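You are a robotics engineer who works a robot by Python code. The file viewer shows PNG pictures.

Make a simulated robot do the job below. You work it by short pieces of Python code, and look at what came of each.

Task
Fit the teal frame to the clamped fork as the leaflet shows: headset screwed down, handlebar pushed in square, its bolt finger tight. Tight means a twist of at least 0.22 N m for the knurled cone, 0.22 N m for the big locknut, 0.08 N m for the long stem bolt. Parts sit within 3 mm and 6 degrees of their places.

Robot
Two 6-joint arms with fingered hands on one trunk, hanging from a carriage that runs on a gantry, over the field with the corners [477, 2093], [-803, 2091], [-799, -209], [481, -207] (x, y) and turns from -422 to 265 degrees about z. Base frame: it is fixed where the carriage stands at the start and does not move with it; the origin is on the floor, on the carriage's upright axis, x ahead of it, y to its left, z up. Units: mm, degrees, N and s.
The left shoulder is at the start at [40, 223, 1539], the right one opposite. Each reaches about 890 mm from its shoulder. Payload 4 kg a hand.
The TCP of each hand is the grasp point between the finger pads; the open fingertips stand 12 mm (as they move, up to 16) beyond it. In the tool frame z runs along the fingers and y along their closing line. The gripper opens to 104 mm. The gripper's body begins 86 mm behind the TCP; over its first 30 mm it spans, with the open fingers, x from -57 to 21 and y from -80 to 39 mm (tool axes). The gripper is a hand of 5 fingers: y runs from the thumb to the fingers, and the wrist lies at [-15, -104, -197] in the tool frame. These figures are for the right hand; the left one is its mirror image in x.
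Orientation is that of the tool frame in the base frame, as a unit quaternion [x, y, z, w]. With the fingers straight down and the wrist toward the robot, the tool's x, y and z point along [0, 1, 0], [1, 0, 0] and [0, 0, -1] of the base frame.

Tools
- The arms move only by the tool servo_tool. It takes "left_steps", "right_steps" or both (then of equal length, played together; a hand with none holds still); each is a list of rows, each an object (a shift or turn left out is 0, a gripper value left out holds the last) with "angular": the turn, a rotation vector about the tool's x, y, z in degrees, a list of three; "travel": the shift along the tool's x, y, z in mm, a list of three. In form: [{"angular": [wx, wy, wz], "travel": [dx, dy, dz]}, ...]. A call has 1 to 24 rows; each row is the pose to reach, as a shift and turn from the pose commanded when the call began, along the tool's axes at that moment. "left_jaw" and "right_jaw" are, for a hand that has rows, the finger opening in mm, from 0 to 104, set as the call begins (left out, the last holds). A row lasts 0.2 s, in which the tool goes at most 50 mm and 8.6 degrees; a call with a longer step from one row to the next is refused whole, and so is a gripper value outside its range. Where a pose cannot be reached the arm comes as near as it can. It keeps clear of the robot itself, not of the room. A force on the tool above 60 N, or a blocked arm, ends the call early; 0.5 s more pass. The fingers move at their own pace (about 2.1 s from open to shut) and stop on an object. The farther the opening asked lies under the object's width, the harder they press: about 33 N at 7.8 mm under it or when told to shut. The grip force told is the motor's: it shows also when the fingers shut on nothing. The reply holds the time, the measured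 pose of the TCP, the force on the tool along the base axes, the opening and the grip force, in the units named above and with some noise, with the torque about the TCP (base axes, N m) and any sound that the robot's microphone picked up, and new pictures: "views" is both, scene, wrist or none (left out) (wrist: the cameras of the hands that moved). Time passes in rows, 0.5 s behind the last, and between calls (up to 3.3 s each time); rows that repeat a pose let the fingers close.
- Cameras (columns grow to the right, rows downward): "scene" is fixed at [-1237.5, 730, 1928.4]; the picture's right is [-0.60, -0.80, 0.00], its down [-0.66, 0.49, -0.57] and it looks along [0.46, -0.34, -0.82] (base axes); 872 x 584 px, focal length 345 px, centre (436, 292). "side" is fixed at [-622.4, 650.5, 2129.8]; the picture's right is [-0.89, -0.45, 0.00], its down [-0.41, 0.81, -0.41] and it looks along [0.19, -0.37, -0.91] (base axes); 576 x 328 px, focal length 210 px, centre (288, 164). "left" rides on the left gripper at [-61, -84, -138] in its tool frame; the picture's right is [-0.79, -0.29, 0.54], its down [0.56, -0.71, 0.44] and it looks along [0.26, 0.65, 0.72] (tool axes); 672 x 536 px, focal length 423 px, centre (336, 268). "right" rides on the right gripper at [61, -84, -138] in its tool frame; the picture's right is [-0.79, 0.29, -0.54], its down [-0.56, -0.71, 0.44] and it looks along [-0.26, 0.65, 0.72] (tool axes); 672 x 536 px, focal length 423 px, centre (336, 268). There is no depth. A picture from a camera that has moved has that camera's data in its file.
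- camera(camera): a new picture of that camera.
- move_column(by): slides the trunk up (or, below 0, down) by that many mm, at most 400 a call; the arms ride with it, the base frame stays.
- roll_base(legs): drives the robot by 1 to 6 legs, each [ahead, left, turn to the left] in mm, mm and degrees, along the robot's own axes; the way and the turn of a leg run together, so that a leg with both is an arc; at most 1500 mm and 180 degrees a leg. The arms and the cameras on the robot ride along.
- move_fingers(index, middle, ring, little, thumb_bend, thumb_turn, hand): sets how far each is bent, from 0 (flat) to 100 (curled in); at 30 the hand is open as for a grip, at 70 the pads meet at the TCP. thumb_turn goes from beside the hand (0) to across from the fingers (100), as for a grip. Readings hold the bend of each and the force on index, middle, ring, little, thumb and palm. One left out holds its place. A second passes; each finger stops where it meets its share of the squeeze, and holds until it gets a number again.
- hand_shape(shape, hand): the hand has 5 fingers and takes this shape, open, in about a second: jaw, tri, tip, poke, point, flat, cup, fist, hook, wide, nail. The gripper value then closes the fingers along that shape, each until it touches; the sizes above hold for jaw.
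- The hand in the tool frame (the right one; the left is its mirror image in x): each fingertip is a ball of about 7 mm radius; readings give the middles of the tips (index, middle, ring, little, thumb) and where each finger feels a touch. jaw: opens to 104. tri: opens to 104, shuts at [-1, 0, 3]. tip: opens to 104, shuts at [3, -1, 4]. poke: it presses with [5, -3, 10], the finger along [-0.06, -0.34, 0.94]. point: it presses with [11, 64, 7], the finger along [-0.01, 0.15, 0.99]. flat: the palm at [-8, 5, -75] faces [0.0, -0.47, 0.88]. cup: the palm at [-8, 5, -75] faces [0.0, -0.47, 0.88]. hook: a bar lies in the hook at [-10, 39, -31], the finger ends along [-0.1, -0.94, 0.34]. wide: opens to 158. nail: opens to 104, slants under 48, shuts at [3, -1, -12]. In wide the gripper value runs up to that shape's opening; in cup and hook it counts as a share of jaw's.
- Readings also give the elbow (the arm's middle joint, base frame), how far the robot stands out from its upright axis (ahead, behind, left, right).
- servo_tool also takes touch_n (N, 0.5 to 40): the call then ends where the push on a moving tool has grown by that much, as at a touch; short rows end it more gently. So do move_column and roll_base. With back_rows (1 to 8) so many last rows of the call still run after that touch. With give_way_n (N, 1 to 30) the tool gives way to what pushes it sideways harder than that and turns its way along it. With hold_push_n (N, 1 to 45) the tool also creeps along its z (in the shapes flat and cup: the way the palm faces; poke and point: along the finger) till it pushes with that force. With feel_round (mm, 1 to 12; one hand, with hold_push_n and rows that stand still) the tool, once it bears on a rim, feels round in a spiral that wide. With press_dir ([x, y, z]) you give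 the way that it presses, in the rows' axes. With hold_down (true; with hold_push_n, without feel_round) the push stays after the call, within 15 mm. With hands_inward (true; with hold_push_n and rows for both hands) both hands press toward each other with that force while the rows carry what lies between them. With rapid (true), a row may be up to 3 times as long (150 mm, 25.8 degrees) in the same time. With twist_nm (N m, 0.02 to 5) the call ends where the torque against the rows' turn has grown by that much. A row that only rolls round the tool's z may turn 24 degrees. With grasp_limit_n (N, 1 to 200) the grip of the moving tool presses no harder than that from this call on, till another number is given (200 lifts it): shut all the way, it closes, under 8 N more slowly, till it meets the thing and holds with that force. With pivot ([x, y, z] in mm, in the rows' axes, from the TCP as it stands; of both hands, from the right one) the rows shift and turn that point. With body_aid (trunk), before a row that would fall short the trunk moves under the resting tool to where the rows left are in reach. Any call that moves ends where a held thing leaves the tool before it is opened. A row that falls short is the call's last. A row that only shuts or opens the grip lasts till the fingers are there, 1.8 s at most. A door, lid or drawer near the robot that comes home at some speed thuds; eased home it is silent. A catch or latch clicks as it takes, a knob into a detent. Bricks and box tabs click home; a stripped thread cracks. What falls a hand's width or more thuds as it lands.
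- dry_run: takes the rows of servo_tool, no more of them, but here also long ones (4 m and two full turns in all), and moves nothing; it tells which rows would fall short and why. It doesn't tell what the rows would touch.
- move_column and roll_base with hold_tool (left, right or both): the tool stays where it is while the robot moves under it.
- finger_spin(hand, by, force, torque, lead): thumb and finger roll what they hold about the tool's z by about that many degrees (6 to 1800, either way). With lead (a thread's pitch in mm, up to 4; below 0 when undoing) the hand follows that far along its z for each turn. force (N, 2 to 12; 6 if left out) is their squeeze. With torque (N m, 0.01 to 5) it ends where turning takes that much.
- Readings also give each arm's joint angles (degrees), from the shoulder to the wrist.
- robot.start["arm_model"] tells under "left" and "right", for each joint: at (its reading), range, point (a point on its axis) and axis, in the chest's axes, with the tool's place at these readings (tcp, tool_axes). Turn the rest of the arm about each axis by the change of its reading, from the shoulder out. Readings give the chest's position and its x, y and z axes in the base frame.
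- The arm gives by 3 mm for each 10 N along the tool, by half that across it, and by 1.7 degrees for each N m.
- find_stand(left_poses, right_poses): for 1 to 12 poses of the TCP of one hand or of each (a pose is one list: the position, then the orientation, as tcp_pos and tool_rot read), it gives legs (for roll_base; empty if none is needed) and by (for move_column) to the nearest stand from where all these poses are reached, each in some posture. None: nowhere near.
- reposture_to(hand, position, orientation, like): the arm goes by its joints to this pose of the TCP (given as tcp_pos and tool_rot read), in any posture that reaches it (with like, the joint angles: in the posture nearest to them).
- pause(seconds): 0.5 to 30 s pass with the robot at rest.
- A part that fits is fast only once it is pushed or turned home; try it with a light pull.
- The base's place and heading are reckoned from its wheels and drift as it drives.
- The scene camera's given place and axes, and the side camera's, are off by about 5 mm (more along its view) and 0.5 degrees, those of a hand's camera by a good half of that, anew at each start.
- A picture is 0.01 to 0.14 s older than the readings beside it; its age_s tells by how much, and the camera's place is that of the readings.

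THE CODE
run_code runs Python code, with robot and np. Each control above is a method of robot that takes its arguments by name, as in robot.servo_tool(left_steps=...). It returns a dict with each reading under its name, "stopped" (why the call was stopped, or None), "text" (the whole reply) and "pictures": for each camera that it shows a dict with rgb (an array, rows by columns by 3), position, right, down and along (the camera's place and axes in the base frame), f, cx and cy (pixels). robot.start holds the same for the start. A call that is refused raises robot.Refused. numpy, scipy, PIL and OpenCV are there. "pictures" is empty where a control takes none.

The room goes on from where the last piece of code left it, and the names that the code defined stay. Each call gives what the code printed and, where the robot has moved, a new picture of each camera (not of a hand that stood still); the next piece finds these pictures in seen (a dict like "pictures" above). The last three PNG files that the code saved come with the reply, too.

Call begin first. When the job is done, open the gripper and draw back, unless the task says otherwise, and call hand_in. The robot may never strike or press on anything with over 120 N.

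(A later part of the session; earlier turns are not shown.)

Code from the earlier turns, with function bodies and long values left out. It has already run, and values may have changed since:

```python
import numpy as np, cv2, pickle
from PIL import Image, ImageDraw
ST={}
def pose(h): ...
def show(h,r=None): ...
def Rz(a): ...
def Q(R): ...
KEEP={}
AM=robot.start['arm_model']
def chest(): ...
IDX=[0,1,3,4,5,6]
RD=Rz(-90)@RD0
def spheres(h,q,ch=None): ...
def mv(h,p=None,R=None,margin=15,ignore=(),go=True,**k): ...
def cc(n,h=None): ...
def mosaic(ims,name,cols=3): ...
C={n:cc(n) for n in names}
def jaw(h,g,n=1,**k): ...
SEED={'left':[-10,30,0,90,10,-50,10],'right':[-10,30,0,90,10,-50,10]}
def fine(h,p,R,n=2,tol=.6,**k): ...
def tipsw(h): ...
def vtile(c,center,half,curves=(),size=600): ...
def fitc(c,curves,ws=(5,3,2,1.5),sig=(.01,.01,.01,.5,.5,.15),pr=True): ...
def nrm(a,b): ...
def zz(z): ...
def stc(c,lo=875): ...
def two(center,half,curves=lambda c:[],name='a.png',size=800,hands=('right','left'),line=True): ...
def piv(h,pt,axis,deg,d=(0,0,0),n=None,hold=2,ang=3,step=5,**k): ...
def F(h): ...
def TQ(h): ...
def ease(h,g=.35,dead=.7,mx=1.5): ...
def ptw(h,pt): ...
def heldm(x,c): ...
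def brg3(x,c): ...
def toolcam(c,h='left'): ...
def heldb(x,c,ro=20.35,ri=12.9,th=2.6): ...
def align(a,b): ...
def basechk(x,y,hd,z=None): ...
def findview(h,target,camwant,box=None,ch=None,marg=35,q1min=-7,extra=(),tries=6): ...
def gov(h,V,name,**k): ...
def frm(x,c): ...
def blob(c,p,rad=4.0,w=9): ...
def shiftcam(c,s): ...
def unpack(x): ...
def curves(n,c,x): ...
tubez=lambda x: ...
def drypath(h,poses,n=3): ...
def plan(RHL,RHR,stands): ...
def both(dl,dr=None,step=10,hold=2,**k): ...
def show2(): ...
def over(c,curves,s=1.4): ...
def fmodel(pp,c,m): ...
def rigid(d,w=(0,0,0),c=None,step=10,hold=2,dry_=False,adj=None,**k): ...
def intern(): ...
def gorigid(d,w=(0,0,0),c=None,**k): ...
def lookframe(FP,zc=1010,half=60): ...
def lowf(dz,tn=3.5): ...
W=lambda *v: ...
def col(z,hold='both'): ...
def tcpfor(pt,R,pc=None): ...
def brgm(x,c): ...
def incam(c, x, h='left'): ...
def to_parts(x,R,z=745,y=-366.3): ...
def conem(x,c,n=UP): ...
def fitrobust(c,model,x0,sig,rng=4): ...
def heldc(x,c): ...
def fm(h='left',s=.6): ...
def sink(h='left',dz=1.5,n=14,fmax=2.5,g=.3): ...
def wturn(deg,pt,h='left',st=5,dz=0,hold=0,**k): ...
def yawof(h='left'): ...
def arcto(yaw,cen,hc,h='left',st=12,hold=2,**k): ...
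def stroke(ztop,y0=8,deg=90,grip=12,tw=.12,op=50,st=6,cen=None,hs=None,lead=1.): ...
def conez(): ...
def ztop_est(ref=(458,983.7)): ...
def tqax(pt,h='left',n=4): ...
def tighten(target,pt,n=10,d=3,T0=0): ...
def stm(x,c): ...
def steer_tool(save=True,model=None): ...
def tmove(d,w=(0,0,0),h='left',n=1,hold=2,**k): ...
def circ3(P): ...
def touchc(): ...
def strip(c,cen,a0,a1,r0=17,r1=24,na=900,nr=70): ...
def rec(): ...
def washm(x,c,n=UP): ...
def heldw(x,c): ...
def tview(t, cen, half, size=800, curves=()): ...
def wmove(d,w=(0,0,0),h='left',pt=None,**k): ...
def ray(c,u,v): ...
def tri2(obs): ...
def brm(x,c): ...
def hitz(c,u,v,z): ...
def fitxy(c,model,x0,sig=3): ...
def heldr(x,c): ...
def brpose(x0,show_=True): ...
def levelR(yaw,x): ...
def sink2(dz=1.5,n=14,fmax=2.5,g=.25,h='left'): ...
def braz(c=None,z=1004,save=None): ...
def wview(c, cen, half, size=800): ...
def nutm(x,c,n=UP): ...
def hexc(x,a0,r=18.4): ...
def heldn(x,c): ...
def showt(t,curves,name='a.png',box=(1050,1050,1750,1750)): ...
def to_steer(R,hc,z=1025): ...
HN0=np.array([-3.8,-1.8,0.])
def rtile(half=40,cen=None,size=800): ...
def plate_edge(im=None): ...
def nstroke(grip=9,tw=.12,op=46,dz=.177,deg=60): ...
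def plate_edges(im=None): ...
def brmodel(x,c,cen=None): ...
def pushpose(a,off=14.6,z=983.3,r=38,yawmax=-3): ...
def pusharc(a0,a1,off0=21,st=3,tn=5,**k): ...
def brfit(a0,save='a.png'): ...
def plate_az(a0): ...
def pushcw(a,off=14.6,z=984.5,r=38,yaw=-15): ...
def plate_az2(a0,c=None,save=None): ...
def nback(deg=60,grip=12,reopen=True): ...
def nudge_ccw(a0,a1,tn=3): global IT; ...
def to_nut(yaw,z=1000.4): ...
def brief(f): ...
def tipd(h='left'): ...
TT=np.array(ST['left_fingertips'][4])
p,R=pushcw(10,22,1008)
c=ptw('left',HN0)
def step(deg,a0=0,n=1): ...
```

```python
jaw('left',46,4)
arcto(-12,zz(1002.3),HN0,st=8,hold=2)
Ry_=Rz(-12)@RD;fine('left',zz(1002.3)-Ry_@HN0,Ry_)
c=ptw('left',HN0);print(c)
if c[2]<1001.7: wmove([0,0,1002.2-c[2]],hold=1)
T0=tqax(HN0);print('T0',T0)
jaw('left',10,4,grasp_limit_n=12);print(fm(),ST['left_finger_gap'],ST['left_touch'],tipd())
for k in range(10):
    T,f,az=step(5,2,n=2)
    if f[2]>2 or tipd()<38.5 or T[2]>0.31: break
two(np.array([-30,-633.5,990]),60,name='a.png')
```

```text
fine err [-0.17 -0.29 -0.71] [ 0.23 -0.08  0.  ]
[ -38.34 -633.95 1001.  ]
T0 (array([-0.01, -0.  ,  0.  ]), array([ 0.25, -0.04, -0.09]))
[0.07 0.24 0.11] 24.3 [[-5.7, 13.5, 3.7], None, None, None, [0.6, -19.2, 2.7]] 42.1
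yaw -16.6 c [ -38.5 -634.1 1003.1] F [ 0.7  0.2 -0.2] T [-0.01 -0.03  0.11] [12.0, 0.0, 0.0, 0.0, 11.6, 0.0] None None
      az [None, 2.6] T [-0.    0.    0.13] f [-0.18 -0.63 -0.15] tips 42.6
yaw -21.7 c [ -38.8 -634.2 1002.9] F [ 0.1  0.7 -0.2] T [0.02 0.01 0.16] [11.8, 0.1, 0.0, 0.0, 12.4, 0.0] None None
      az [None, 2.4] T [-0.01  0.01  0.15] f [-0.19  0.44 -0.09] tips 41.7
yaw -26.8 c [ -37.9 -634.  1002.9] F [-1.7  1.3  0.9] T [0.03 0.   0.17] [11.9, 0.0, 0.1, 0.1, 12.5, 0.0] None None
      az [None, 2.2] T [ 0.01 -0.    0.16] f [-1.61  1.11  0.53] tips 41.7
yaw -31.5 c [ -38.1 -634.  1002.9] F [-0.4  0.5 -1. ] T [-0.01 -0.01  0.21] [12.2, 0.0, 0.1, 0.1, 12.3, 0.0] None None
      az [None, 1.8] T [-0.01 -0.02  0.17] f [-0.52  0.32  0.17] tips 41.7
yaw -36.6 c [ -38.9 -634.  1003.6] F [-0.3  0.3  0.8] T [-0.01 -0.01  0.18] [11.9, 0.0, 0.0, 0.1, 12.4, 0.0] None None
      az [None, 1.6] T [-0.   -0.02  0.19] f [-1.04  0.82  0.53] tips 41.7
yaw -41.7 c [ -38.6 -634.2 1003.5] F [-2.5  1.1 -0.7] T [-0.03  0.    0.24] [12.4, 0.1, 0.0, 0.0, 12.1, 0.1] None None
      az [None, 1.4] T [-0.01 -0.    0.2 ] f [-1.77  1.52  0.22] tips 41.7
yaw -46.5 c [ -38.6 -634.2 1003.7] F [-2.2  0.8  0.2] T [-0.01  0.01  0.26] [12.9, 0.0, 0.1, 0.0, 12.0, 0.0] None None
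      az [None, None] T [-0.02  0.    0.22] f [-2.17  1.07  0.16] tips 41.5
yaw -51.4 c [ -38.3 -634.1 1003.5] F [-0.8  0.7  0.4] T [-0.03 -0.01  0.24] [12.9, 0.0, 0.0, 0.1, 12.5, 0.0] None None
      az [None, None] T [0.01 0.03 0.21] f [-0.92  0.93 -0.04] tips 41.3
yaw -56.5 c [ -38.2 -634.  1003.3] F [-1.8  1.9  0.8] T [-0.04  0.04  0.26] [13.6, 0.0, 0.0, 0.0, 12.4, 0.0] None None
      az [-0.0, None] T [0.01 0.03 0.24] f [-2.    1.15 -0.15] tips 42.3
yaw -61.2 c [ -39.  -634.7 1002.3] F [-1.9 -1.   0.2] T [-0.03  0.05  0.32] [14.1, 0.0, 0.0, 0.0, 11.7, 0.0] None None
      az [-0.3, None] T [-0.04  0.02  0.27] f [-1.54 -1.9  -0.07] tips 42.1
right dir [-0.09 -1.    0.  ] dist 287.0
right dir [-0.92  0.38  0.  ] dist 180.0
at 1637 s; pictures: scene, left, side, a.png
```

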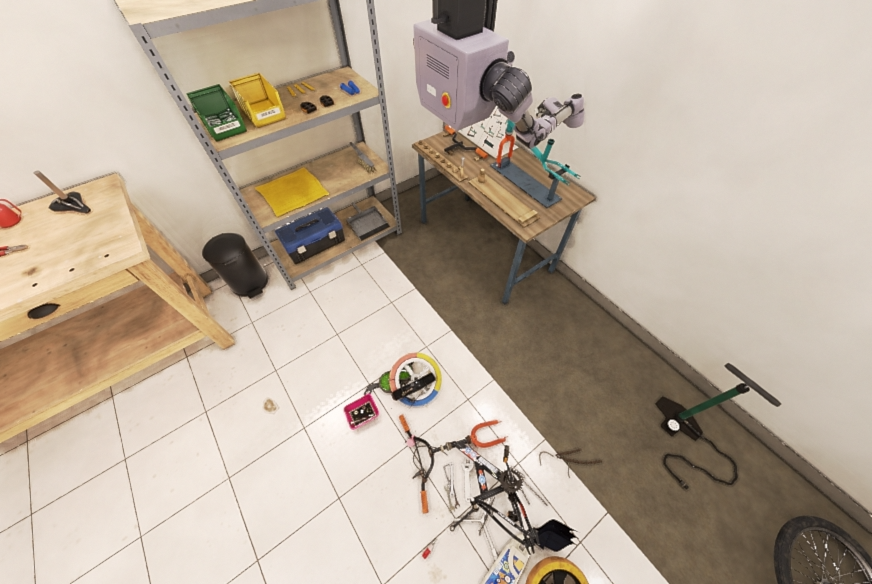

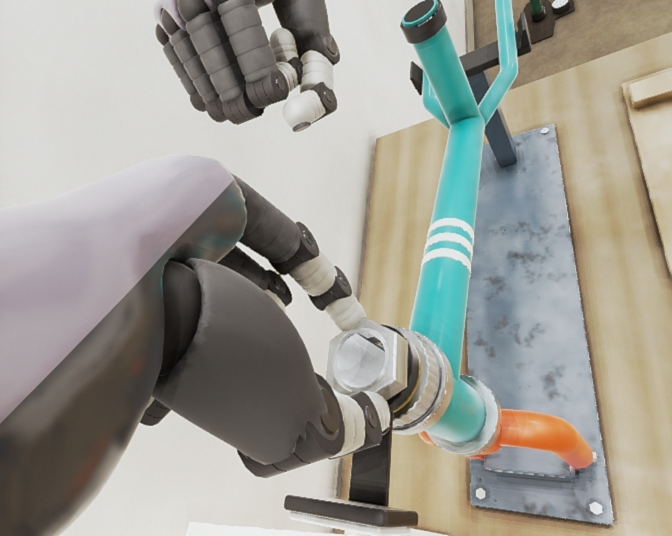

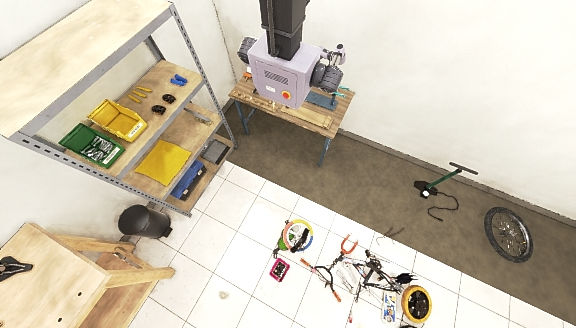

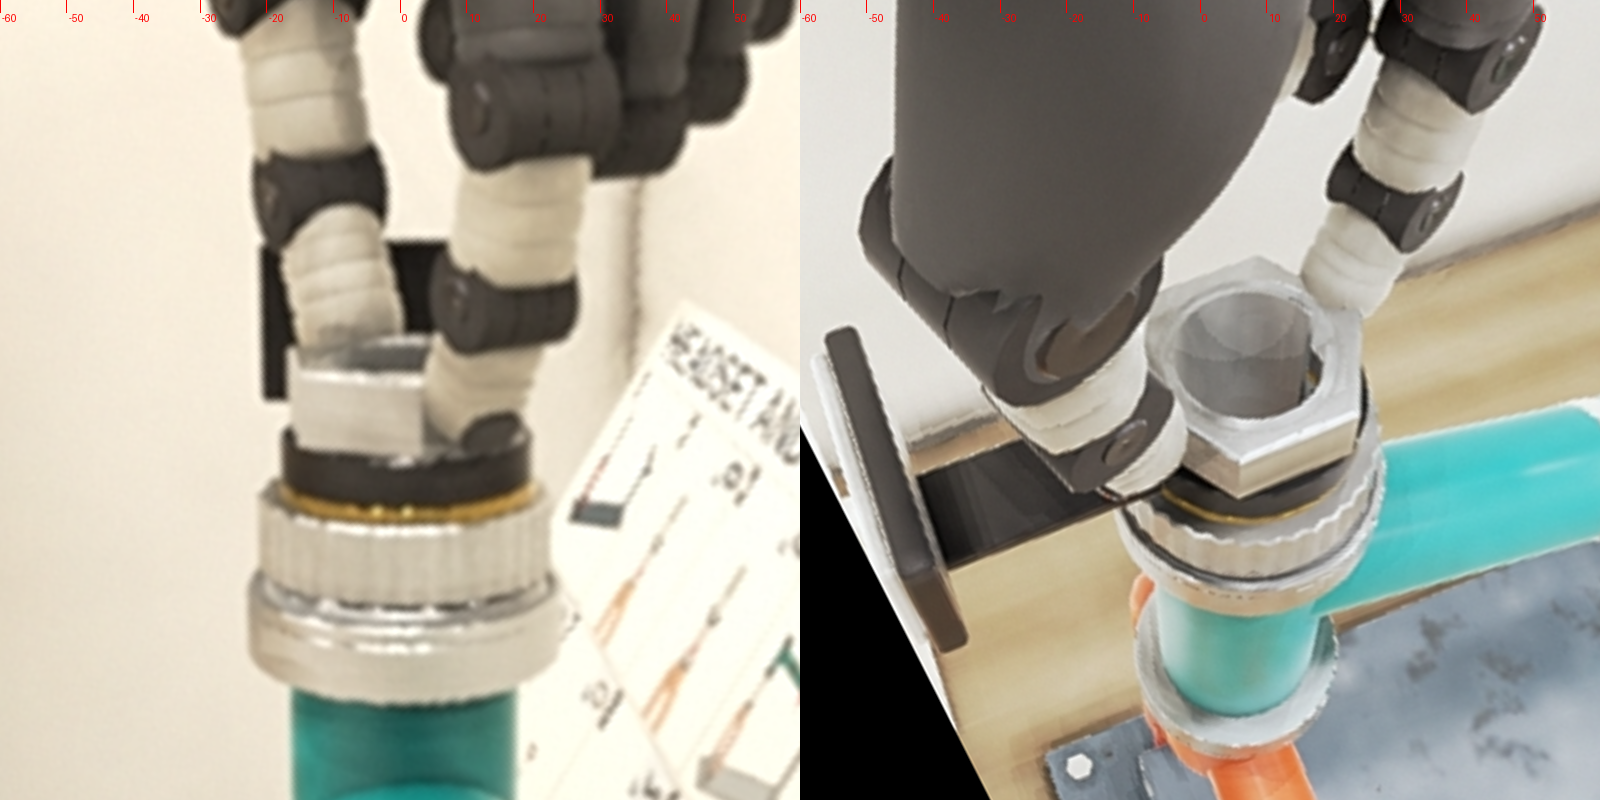

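```python
jaw('left',10,3,grasp_limit_n=13.5);print(tipd(),tqax(HN0,n=2))
for k in range(4):
    T,f,az=step(4,0,n=3)
    if f[2]>2 or tipd()<38.5 or T[2]>0.305: break
print(tqax(HN0,n=6))
two(np.array([-30,-633.5,990]),60,name='a.png')
```

```text
41.8 (array([-0.01,  0.04,  0.29]), array([-2.  , -0.98,  0.02]))
yaw -65.6 c [ -38.8 -635.1 1002.1] F [-1.9  0.8  0.2] T [0.04 0.   0.29] [15.5, 0.0, 0.0, 0.0, 14.2, 0.0] None None
      az [-1.0, None] T [-0.    0.01  0.3 ] f [-2.4   0.79 -0.05] tips 42.4
yaw -69.5 c [ -37.9 -634.2 1003.6] F [-1.7 -0.1  0.6] T [-0.02 -0.02  0.31] [15.5, 0.0, 0.1, 0.2, 14.5, 0.0] None None
      az [-1.3, None] T [-0.03 -0.01  0.29] f [-0.87  0.04  0.19] tips 42.4
yaw -73.7 c [ -37.8 -634.6 1003.7] F [-1.7  1.3  0.2] T [-0.04 -0.02  0.31] [16.0, 0.1, 0.1, 0.0, 14.4, 0.0] None None
      az [-1.3, None] T [0.01 0.03 0.32] f [-2.11  1.71  0.35] tips 42.0
(array([-0.  ,  0.02,  0.33]), array([-2.32,  1.7 ,  0.18]))
right dir [-0.09 -1.    0.  ] dist 287.0
right dir [-0.82  0.57  0.  ] dist 177.0
at 1649 s; pictures: scene, left, side, a.png
```

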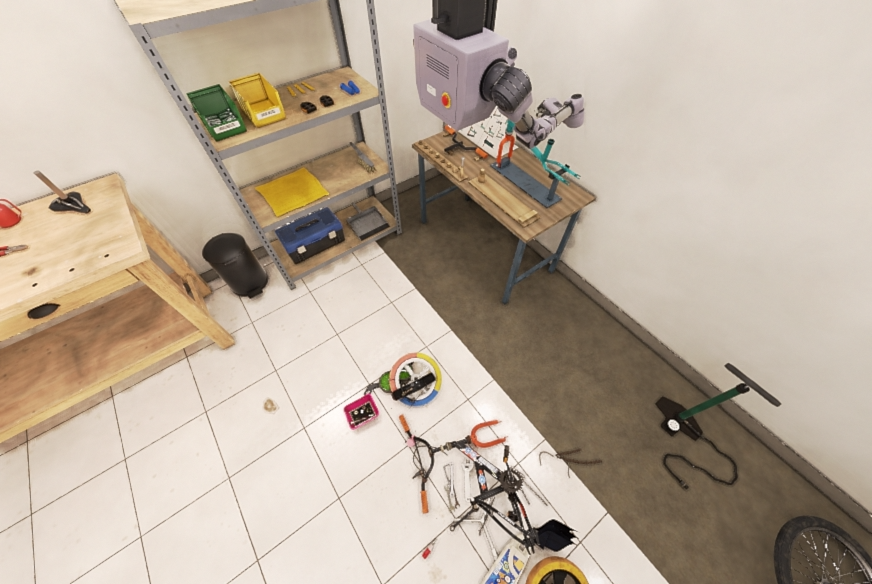

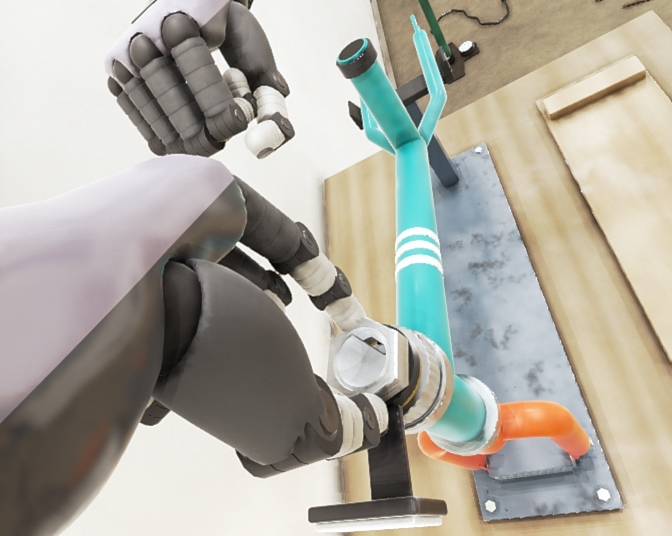

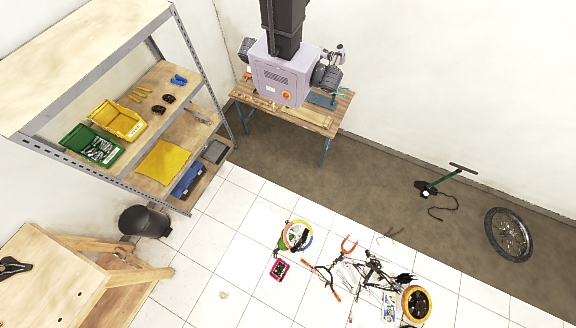

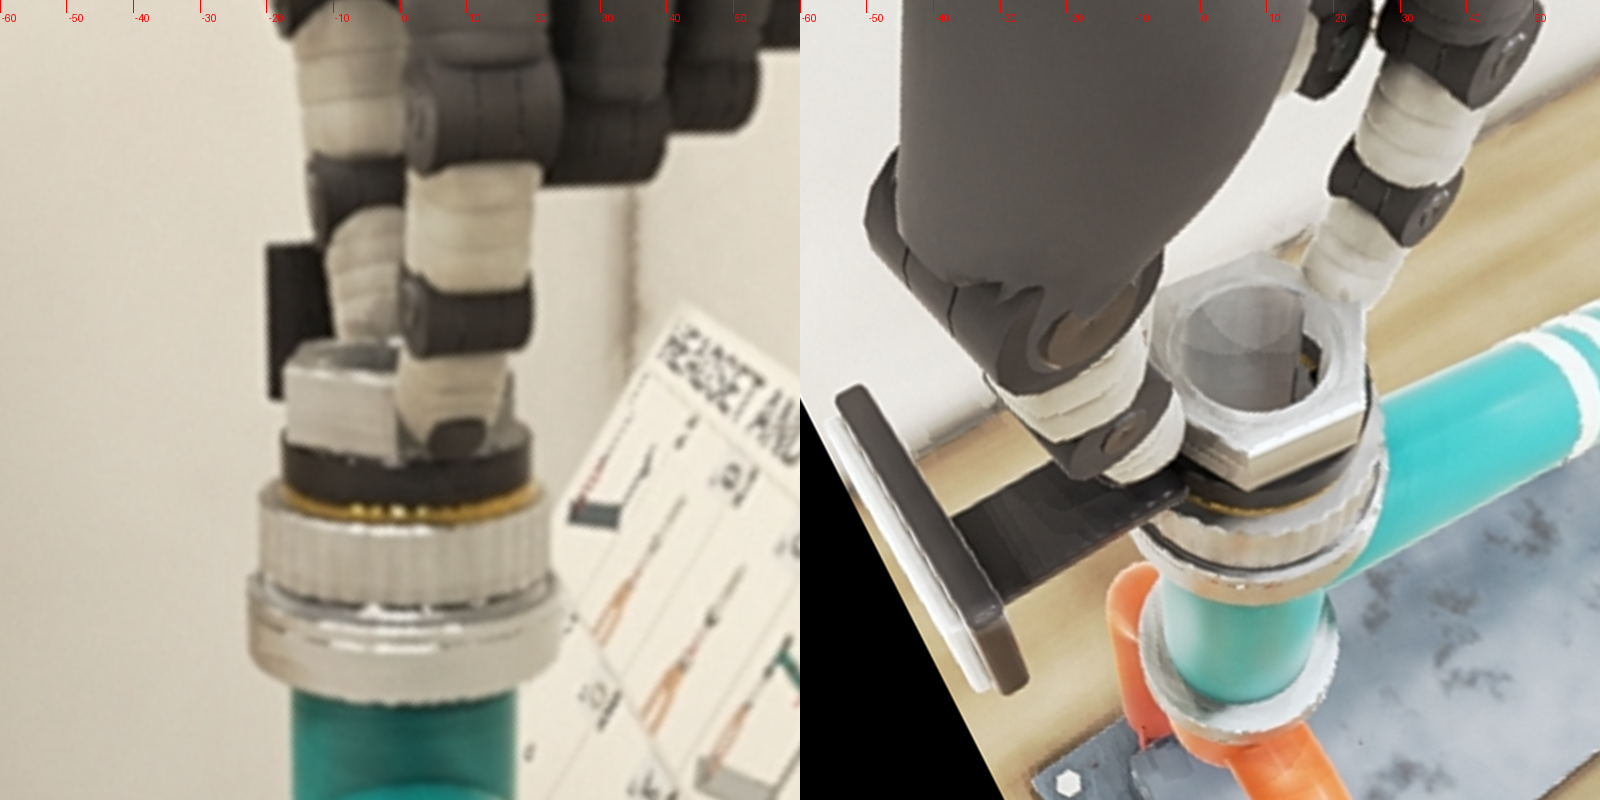

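```python
wturn(-4,HN0,st=2,hold=1);print(tqax(HN0,n=2))
jaw('left',52,5,grasp_limit_n=9)
wmove([0,0,35],n=7,touch_n=3)
arcto(-20,zz(1050),HN0,st=8,hold=2)
print(plate_az2(0))
two(np.array([-30,-633.5,985]),60,name='a.png')
print([k for k in KEEP]);print([k for k in C])
```

```text
yaw -69.8 c [ -37.8 -633.8 1003.5] F [-4.9  0.7 -0.8] T [-0.01  0.    0.18] [15.4, 0.1, 0.1, 0.1, 12.4, 0.0] None None
(array([-0.01,  0.04,  0.16]), array([-3.21,  0.52,  0.16]))
(np.float64(0.3), np.float64(-1.3), np.float64(-0.6), np.float64(155.0), np.float64(150.0))
right dir [-0.09 -1.    0.  ] dist 287.0
right dir [-0.94 -0.33  0.  ] dist 228.0
['r0', 'l0', 'l1', 'l2', 'l3', 'p1', 'p2', 'q0', 'f0', 'f1', 'f2', 'c0', 'c1', 'c2', 'c3', 'c4', 'c5', 'c6', 'f3', 'r1', 'r2', 'r3', 'r4', 'a1', 'a2', 'b1', 'b2', 'rv1', 'b3', 'b4', 'b5', 'h1', 's0', 's1', 's2', 's3', 't0', 't1', 't2', 't3', 't4', 't5', 't6', 't7', 'g0', 'g0l', 'g1', 'g1l', 'g5', 'g5l', 'g6', 'g6l', 'g7', 'g7l', 'u1', 'u2', 'u3', 'u4', 'u5', 'u6', 'u7', 'u8', 'v1', 'v2']
['q0', 'c0', 'c1', 'c2', 'c3', 'c4', 'c5', 'c6', 'f1', 'f0', 'f3', 'r1', 'r2', 'b1', 'b2', 'r4', 'b3', 'b4', 's1', 's2', 's3', 't0', 't1', 't2', 't3', 't4', 's0', 'a1', 't5', 't6', 't7', 'g0', 'g0l', 'g1', 'g1l', 'g2l', 'g4l', 'g5', 'g5l', 'g6', 'g6l', 'g7', 'g7l', 'u1', 'u2', 'u3', 'u4', 'u5', 'u6', 'u7', 'u8', 'b2a', 'b2b', 'top_r', 'top_l', 'cone_a', 'cone_b', 'cone_r', 'cone_l', 'w_a', 'w_b', 'w_h', 'wash_r', 'wash_l', 'br_a', 'br_b', 'br_c']
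at 1657 s; pictures: scene, left, side, a.png
```

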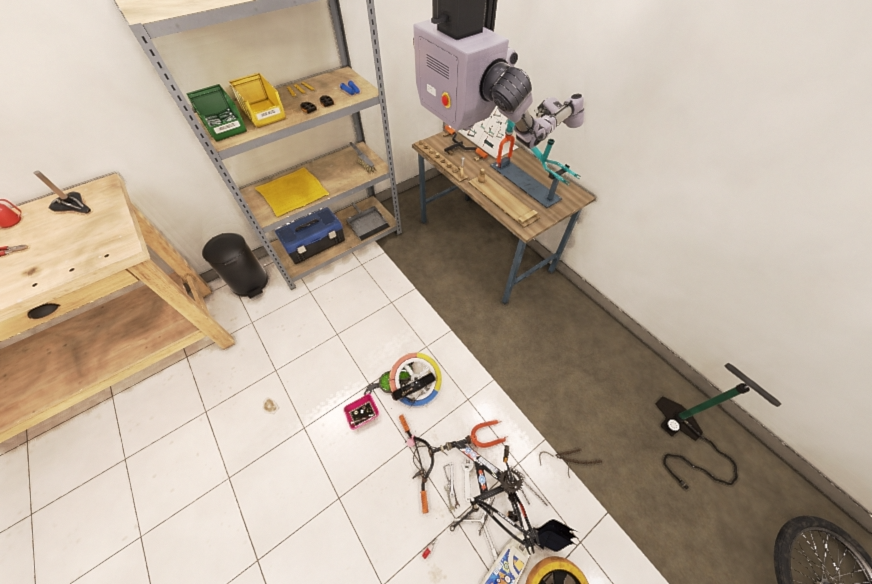

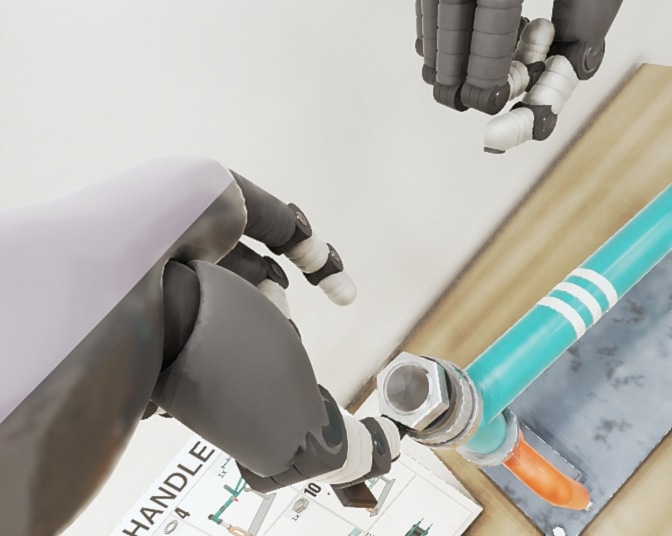

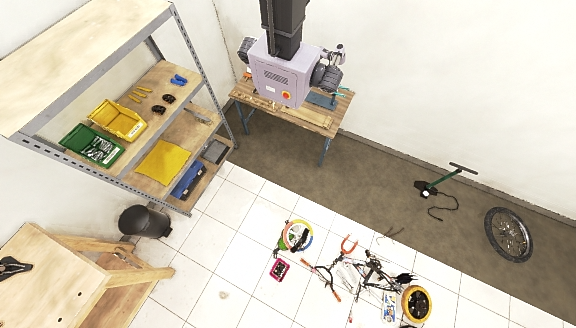

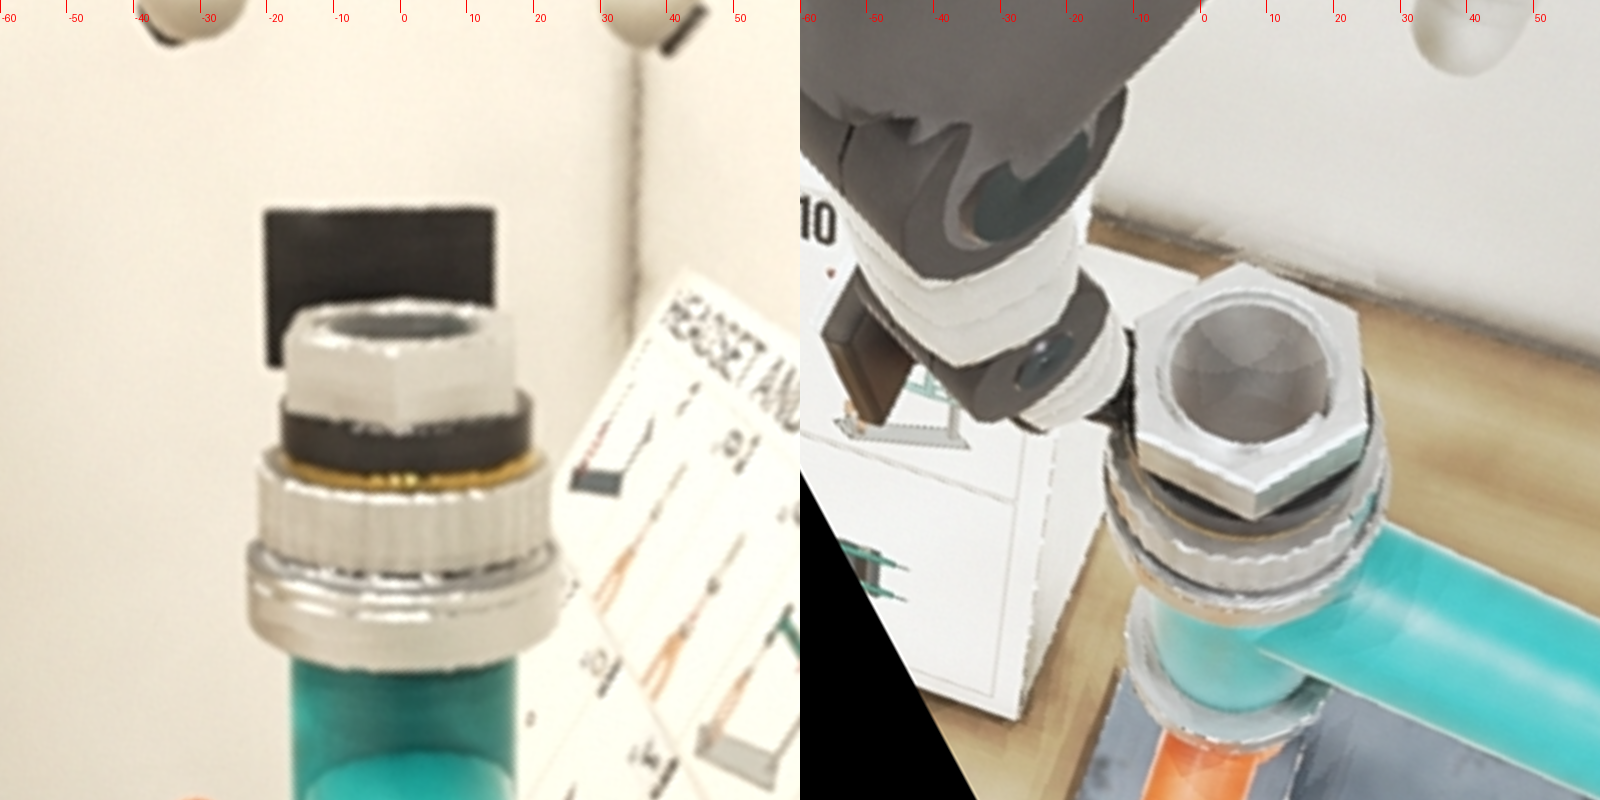

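```python
ims=[]
for k in ['l0','l1','l2','l3','p1','p2','q0','c0','c1','c2','c3','c4','c5','c6','f0','f1']:
    im=Image.fromarray(KEEP[k]['rgb']).resize((448,357));ImageDraw.Draw(im).text((5,5),k,fill=(255,0,0));ims.append(im)
mosaic(ims,'a.png',cols=4)
```

```text
at 1657 s; pictures: a.png
```

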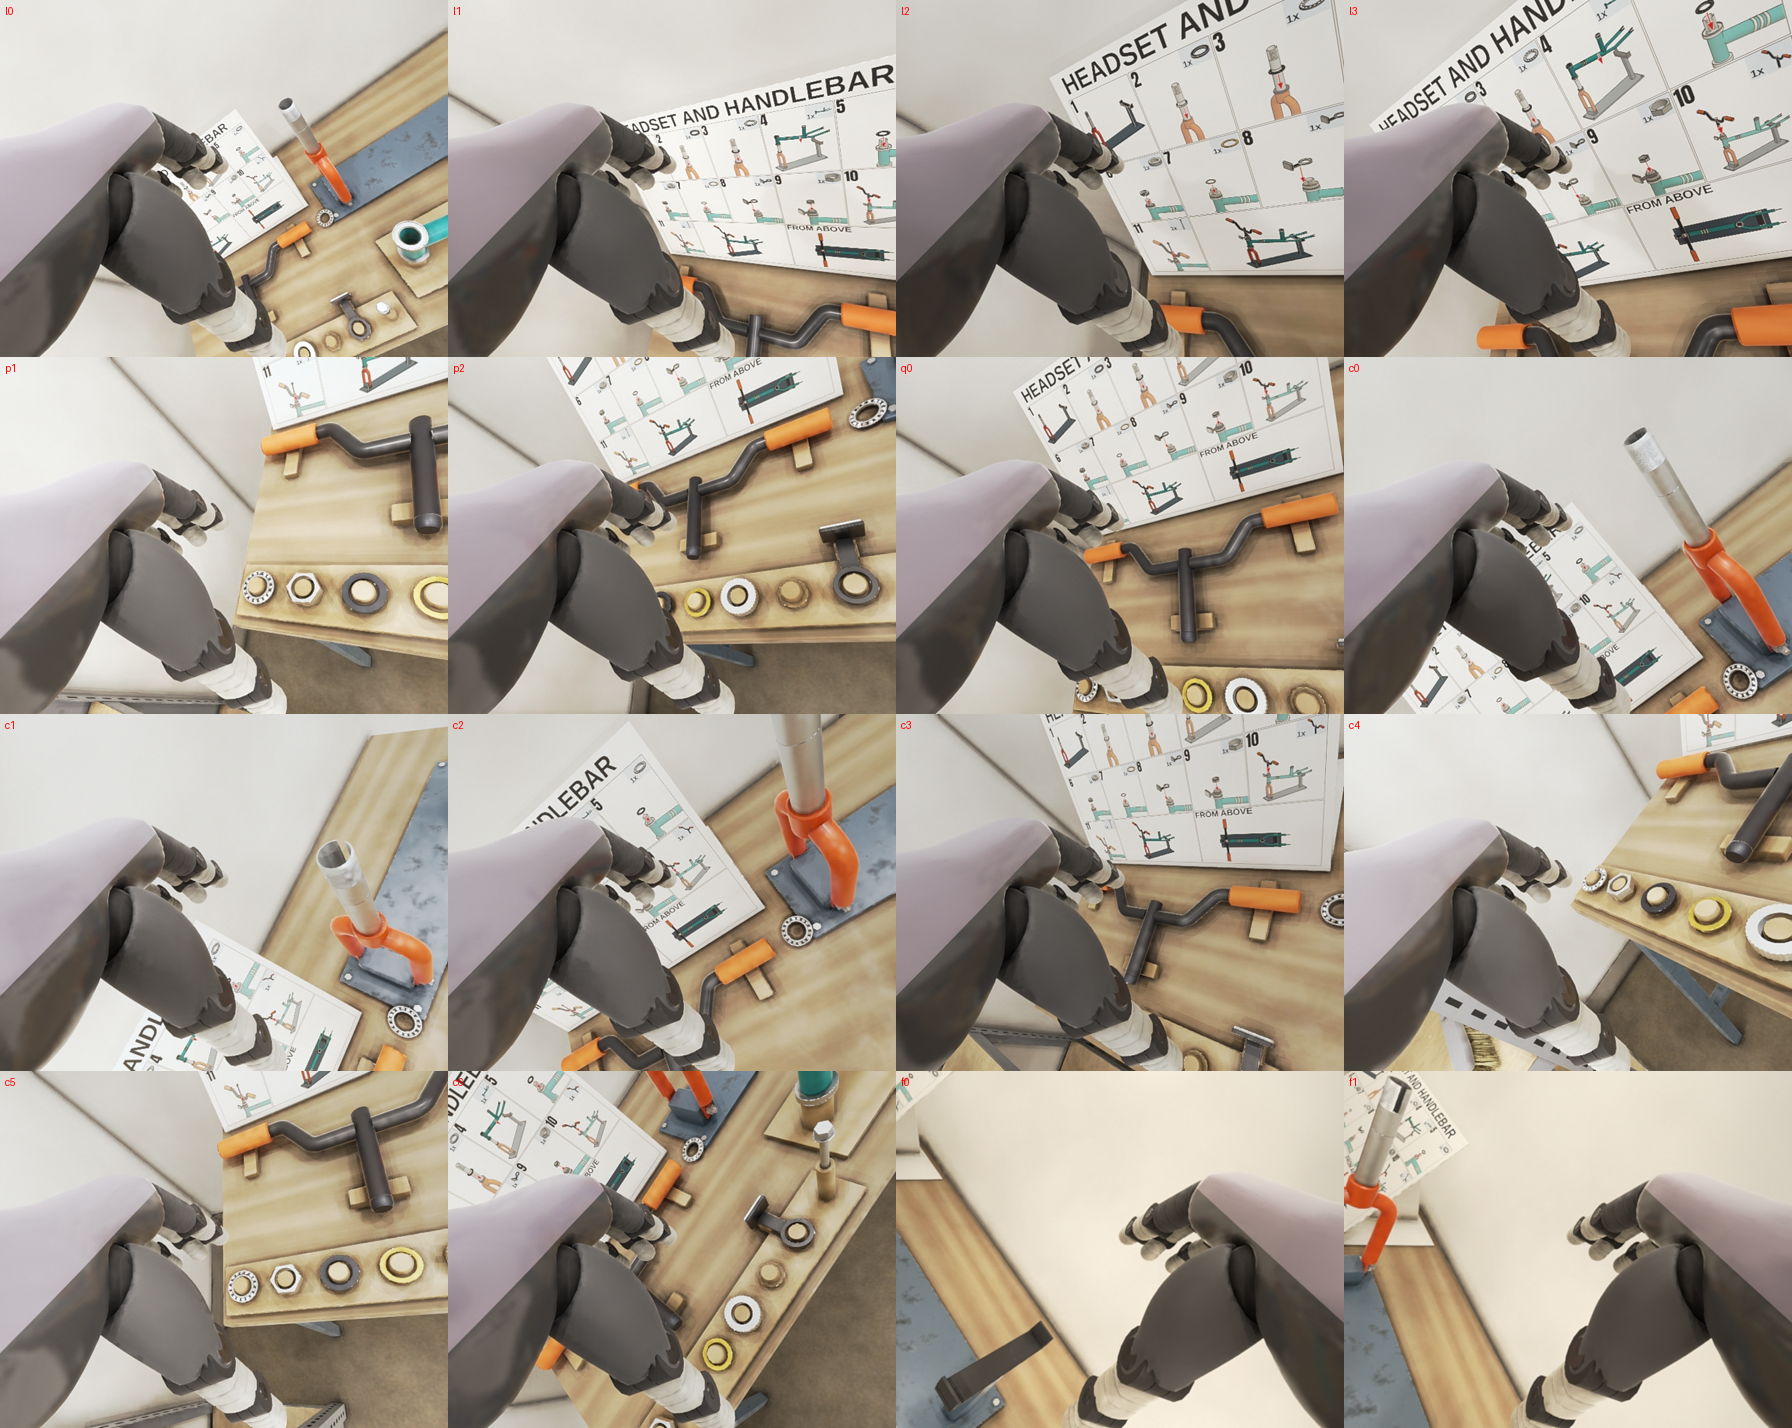

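```python
def crop(k,box,s): return Image.fromarray(KEEP[k]['rgb']).crop(box).resize(((box[2]-box[0])*s,(box[3]-box[1])*s),Image.LANCZOS)
a=crop('l2',(340,290,660,420),5);b=crop('l3',(420,110,672,360),4)
W=Image.new('RGB',(1600,1650),'white');W.paste(a,(0,0));W.paste(b,(0,650));W.save('a.png')
a=wview(cc('q0'),(262,-520,680),230,1400);a.save('b.png')
```

```text
at 1657 s; pictures: a.png, b.png
```

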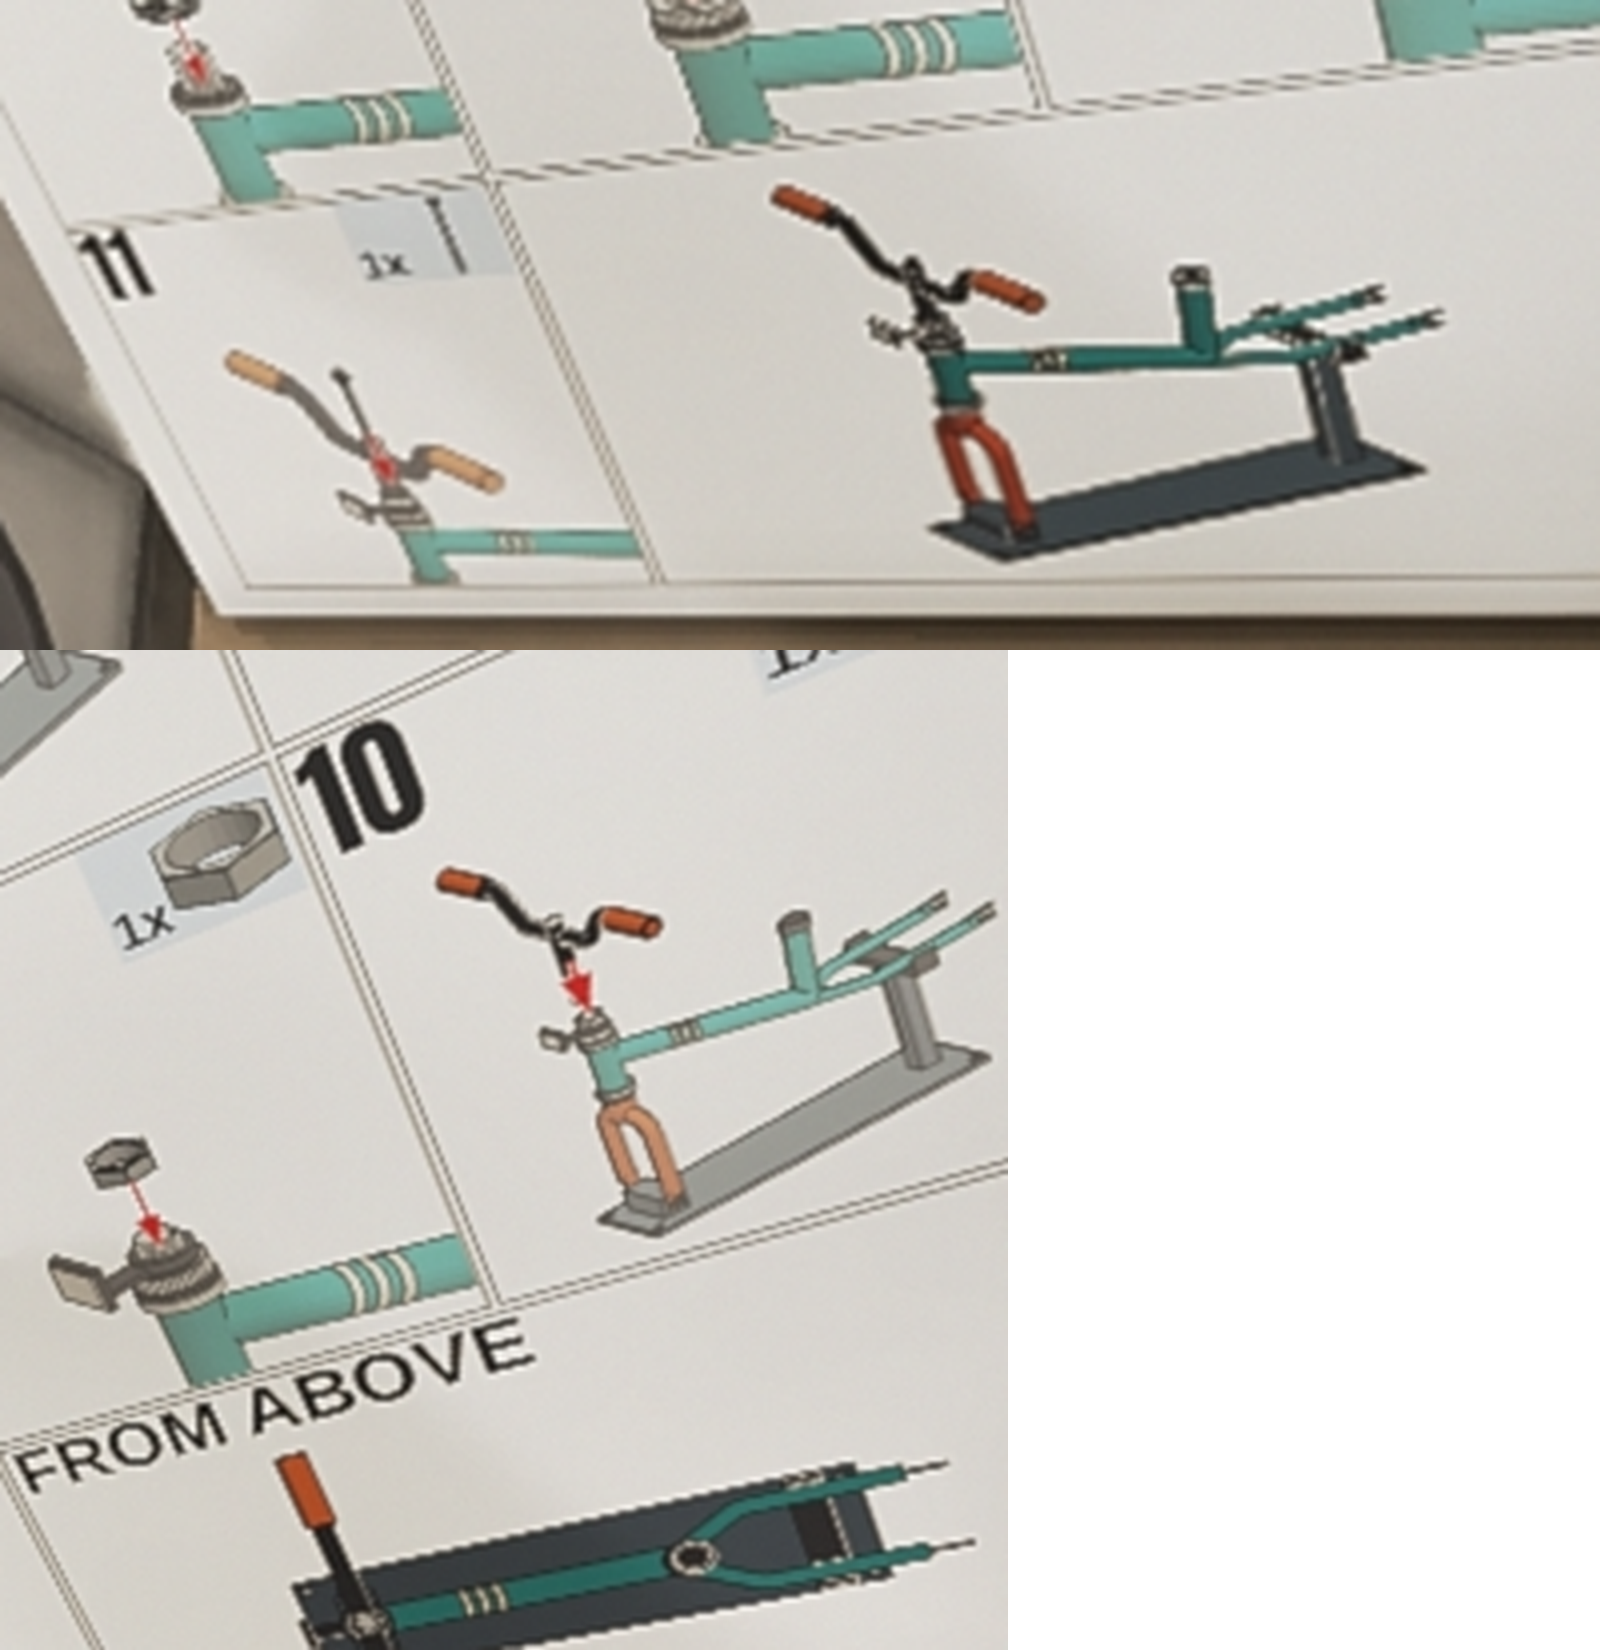

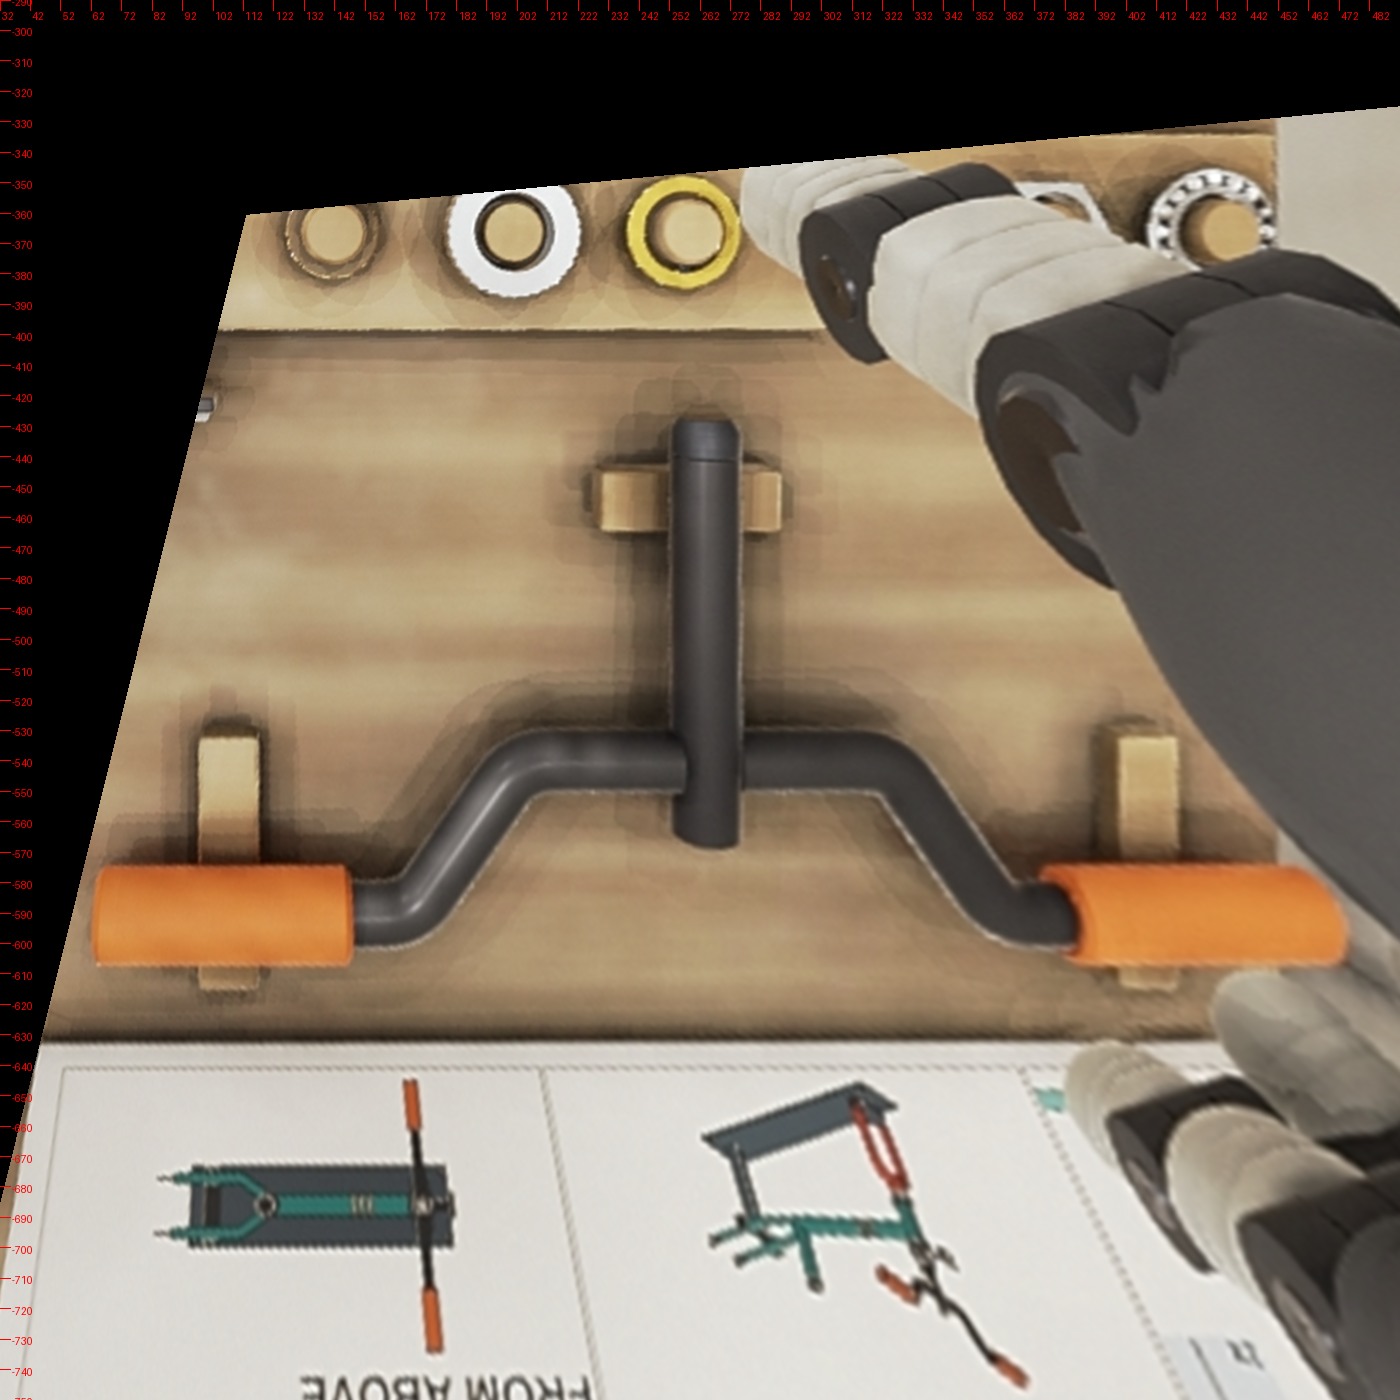

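```python
print(AM['left']['range']);print(AM['left']['point']);print(AM['left']['axis']);print(AM['left']['at'],AM['left']['tcp'],AM['left']['tool_axes'])
print(ST['trunk travel left (down, up)'],ST['stands out'],chest(),ST['robot x, y, heading'],SEED,IDX)
brief(spheres)
```

```text
[[-66.0, 170.0], [-23.0, 147.0], [0.0, 0.0], [2.0, 144.0], [-164.0, 164.0], [-115.0, 115.0], [-172.0, 172.0]]
[[40.0, 152.4, 0.0], [40.0, 223.0, 0.0], [7.4, 258.9, -91.1], [-40.0, 342.8, -314.0], [61.8, 335.8, -330.2], [276.8, 362.6, -297.5], [309.9, 362.6, -341.4]]
[[0.0, -1.0, 0.0], [0.9417, 0.0, -0.3365], [0.0, 0.0, 0.0], [-0.1172, -0.9374, -0.3279], [-0.9787, 0.165, -0.1221], [-0.1513, -0.9819, -0.1142], [-0.6019, -0.0001, 0.7985]]
[-19.66, 20.38, 0.0, 118.29, 12.69, -60.55, 10.93] [381.3, 347.6, -494.7] [[-0.0001, 1.0, 0.0001], [1.0, 0.0001, 0.0002], [0.0002, 0.0001, -1.0]]
[-558.0, 242.0] [644.0, 94.0, 286.0, 288.0] (array([-230.4,  -97.5, 1384.5]), array([[-0.,  1.,  0.],
       [-1., -0.,  0.],
       [ 0.,  0.,  1.]])) [-228.7, -96.8, -89.9] {'left': [-10, 30, 0, 90, 10, -50, 10], 'right': [-10, 30, 0, 90, 10, -50, 10]} [0, 1, 3, 4, 5, 6]
spheres : fk ('h', 'q') ch () ->('p', 'R'); ->('pts', 'h'); left bool(==) -1 1 ->s; ST h _fingertips + SUB t ->t; np array t () 8 ; ->T; ->t; T ((-15, -15, -105, 50), (-15, -60, -150, 48), (61, -84, -138, 32), (61, -100, -160, 32), (-15, -104, -197, 70), (10, 50, -45, 14), (-15, 50, -45, 14), (-45, 45, -50, 14), (0, -50, -45, 16)) a b c r ->('a', 'b'); ->('c', 'r'); np array ('a', 's') * ('b', 'c') () r ; ->r; ->c; ->b; ->a; += ->T; T t r ->('t', 'r'); ('p', 'R') t @ + ; ->P; ->t; ->r; T t r ->('t', 'r'); r ; ->rr; ->t; ->r; np linspace 0.2 1 6 () ->('f', 'P'); append pts 5 SUB pts 3 SUB pts 5 SUB - f * + () ; rr append f 0.6 bool(<) 45 70 () ; ;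 (0.3, 0.6) ->('f', 'P'); append pts 3 SUB pts 1 SUB pts 3 SUB - f * + () ; rr append 55 () ; ; np array P () np array rr () ; ->t; ; ->r; ->c; ->b; ->a; ; ->r; ->t; ; ->r; ->t;
at 1657 s; pictures: none, as the robot has not moved
```

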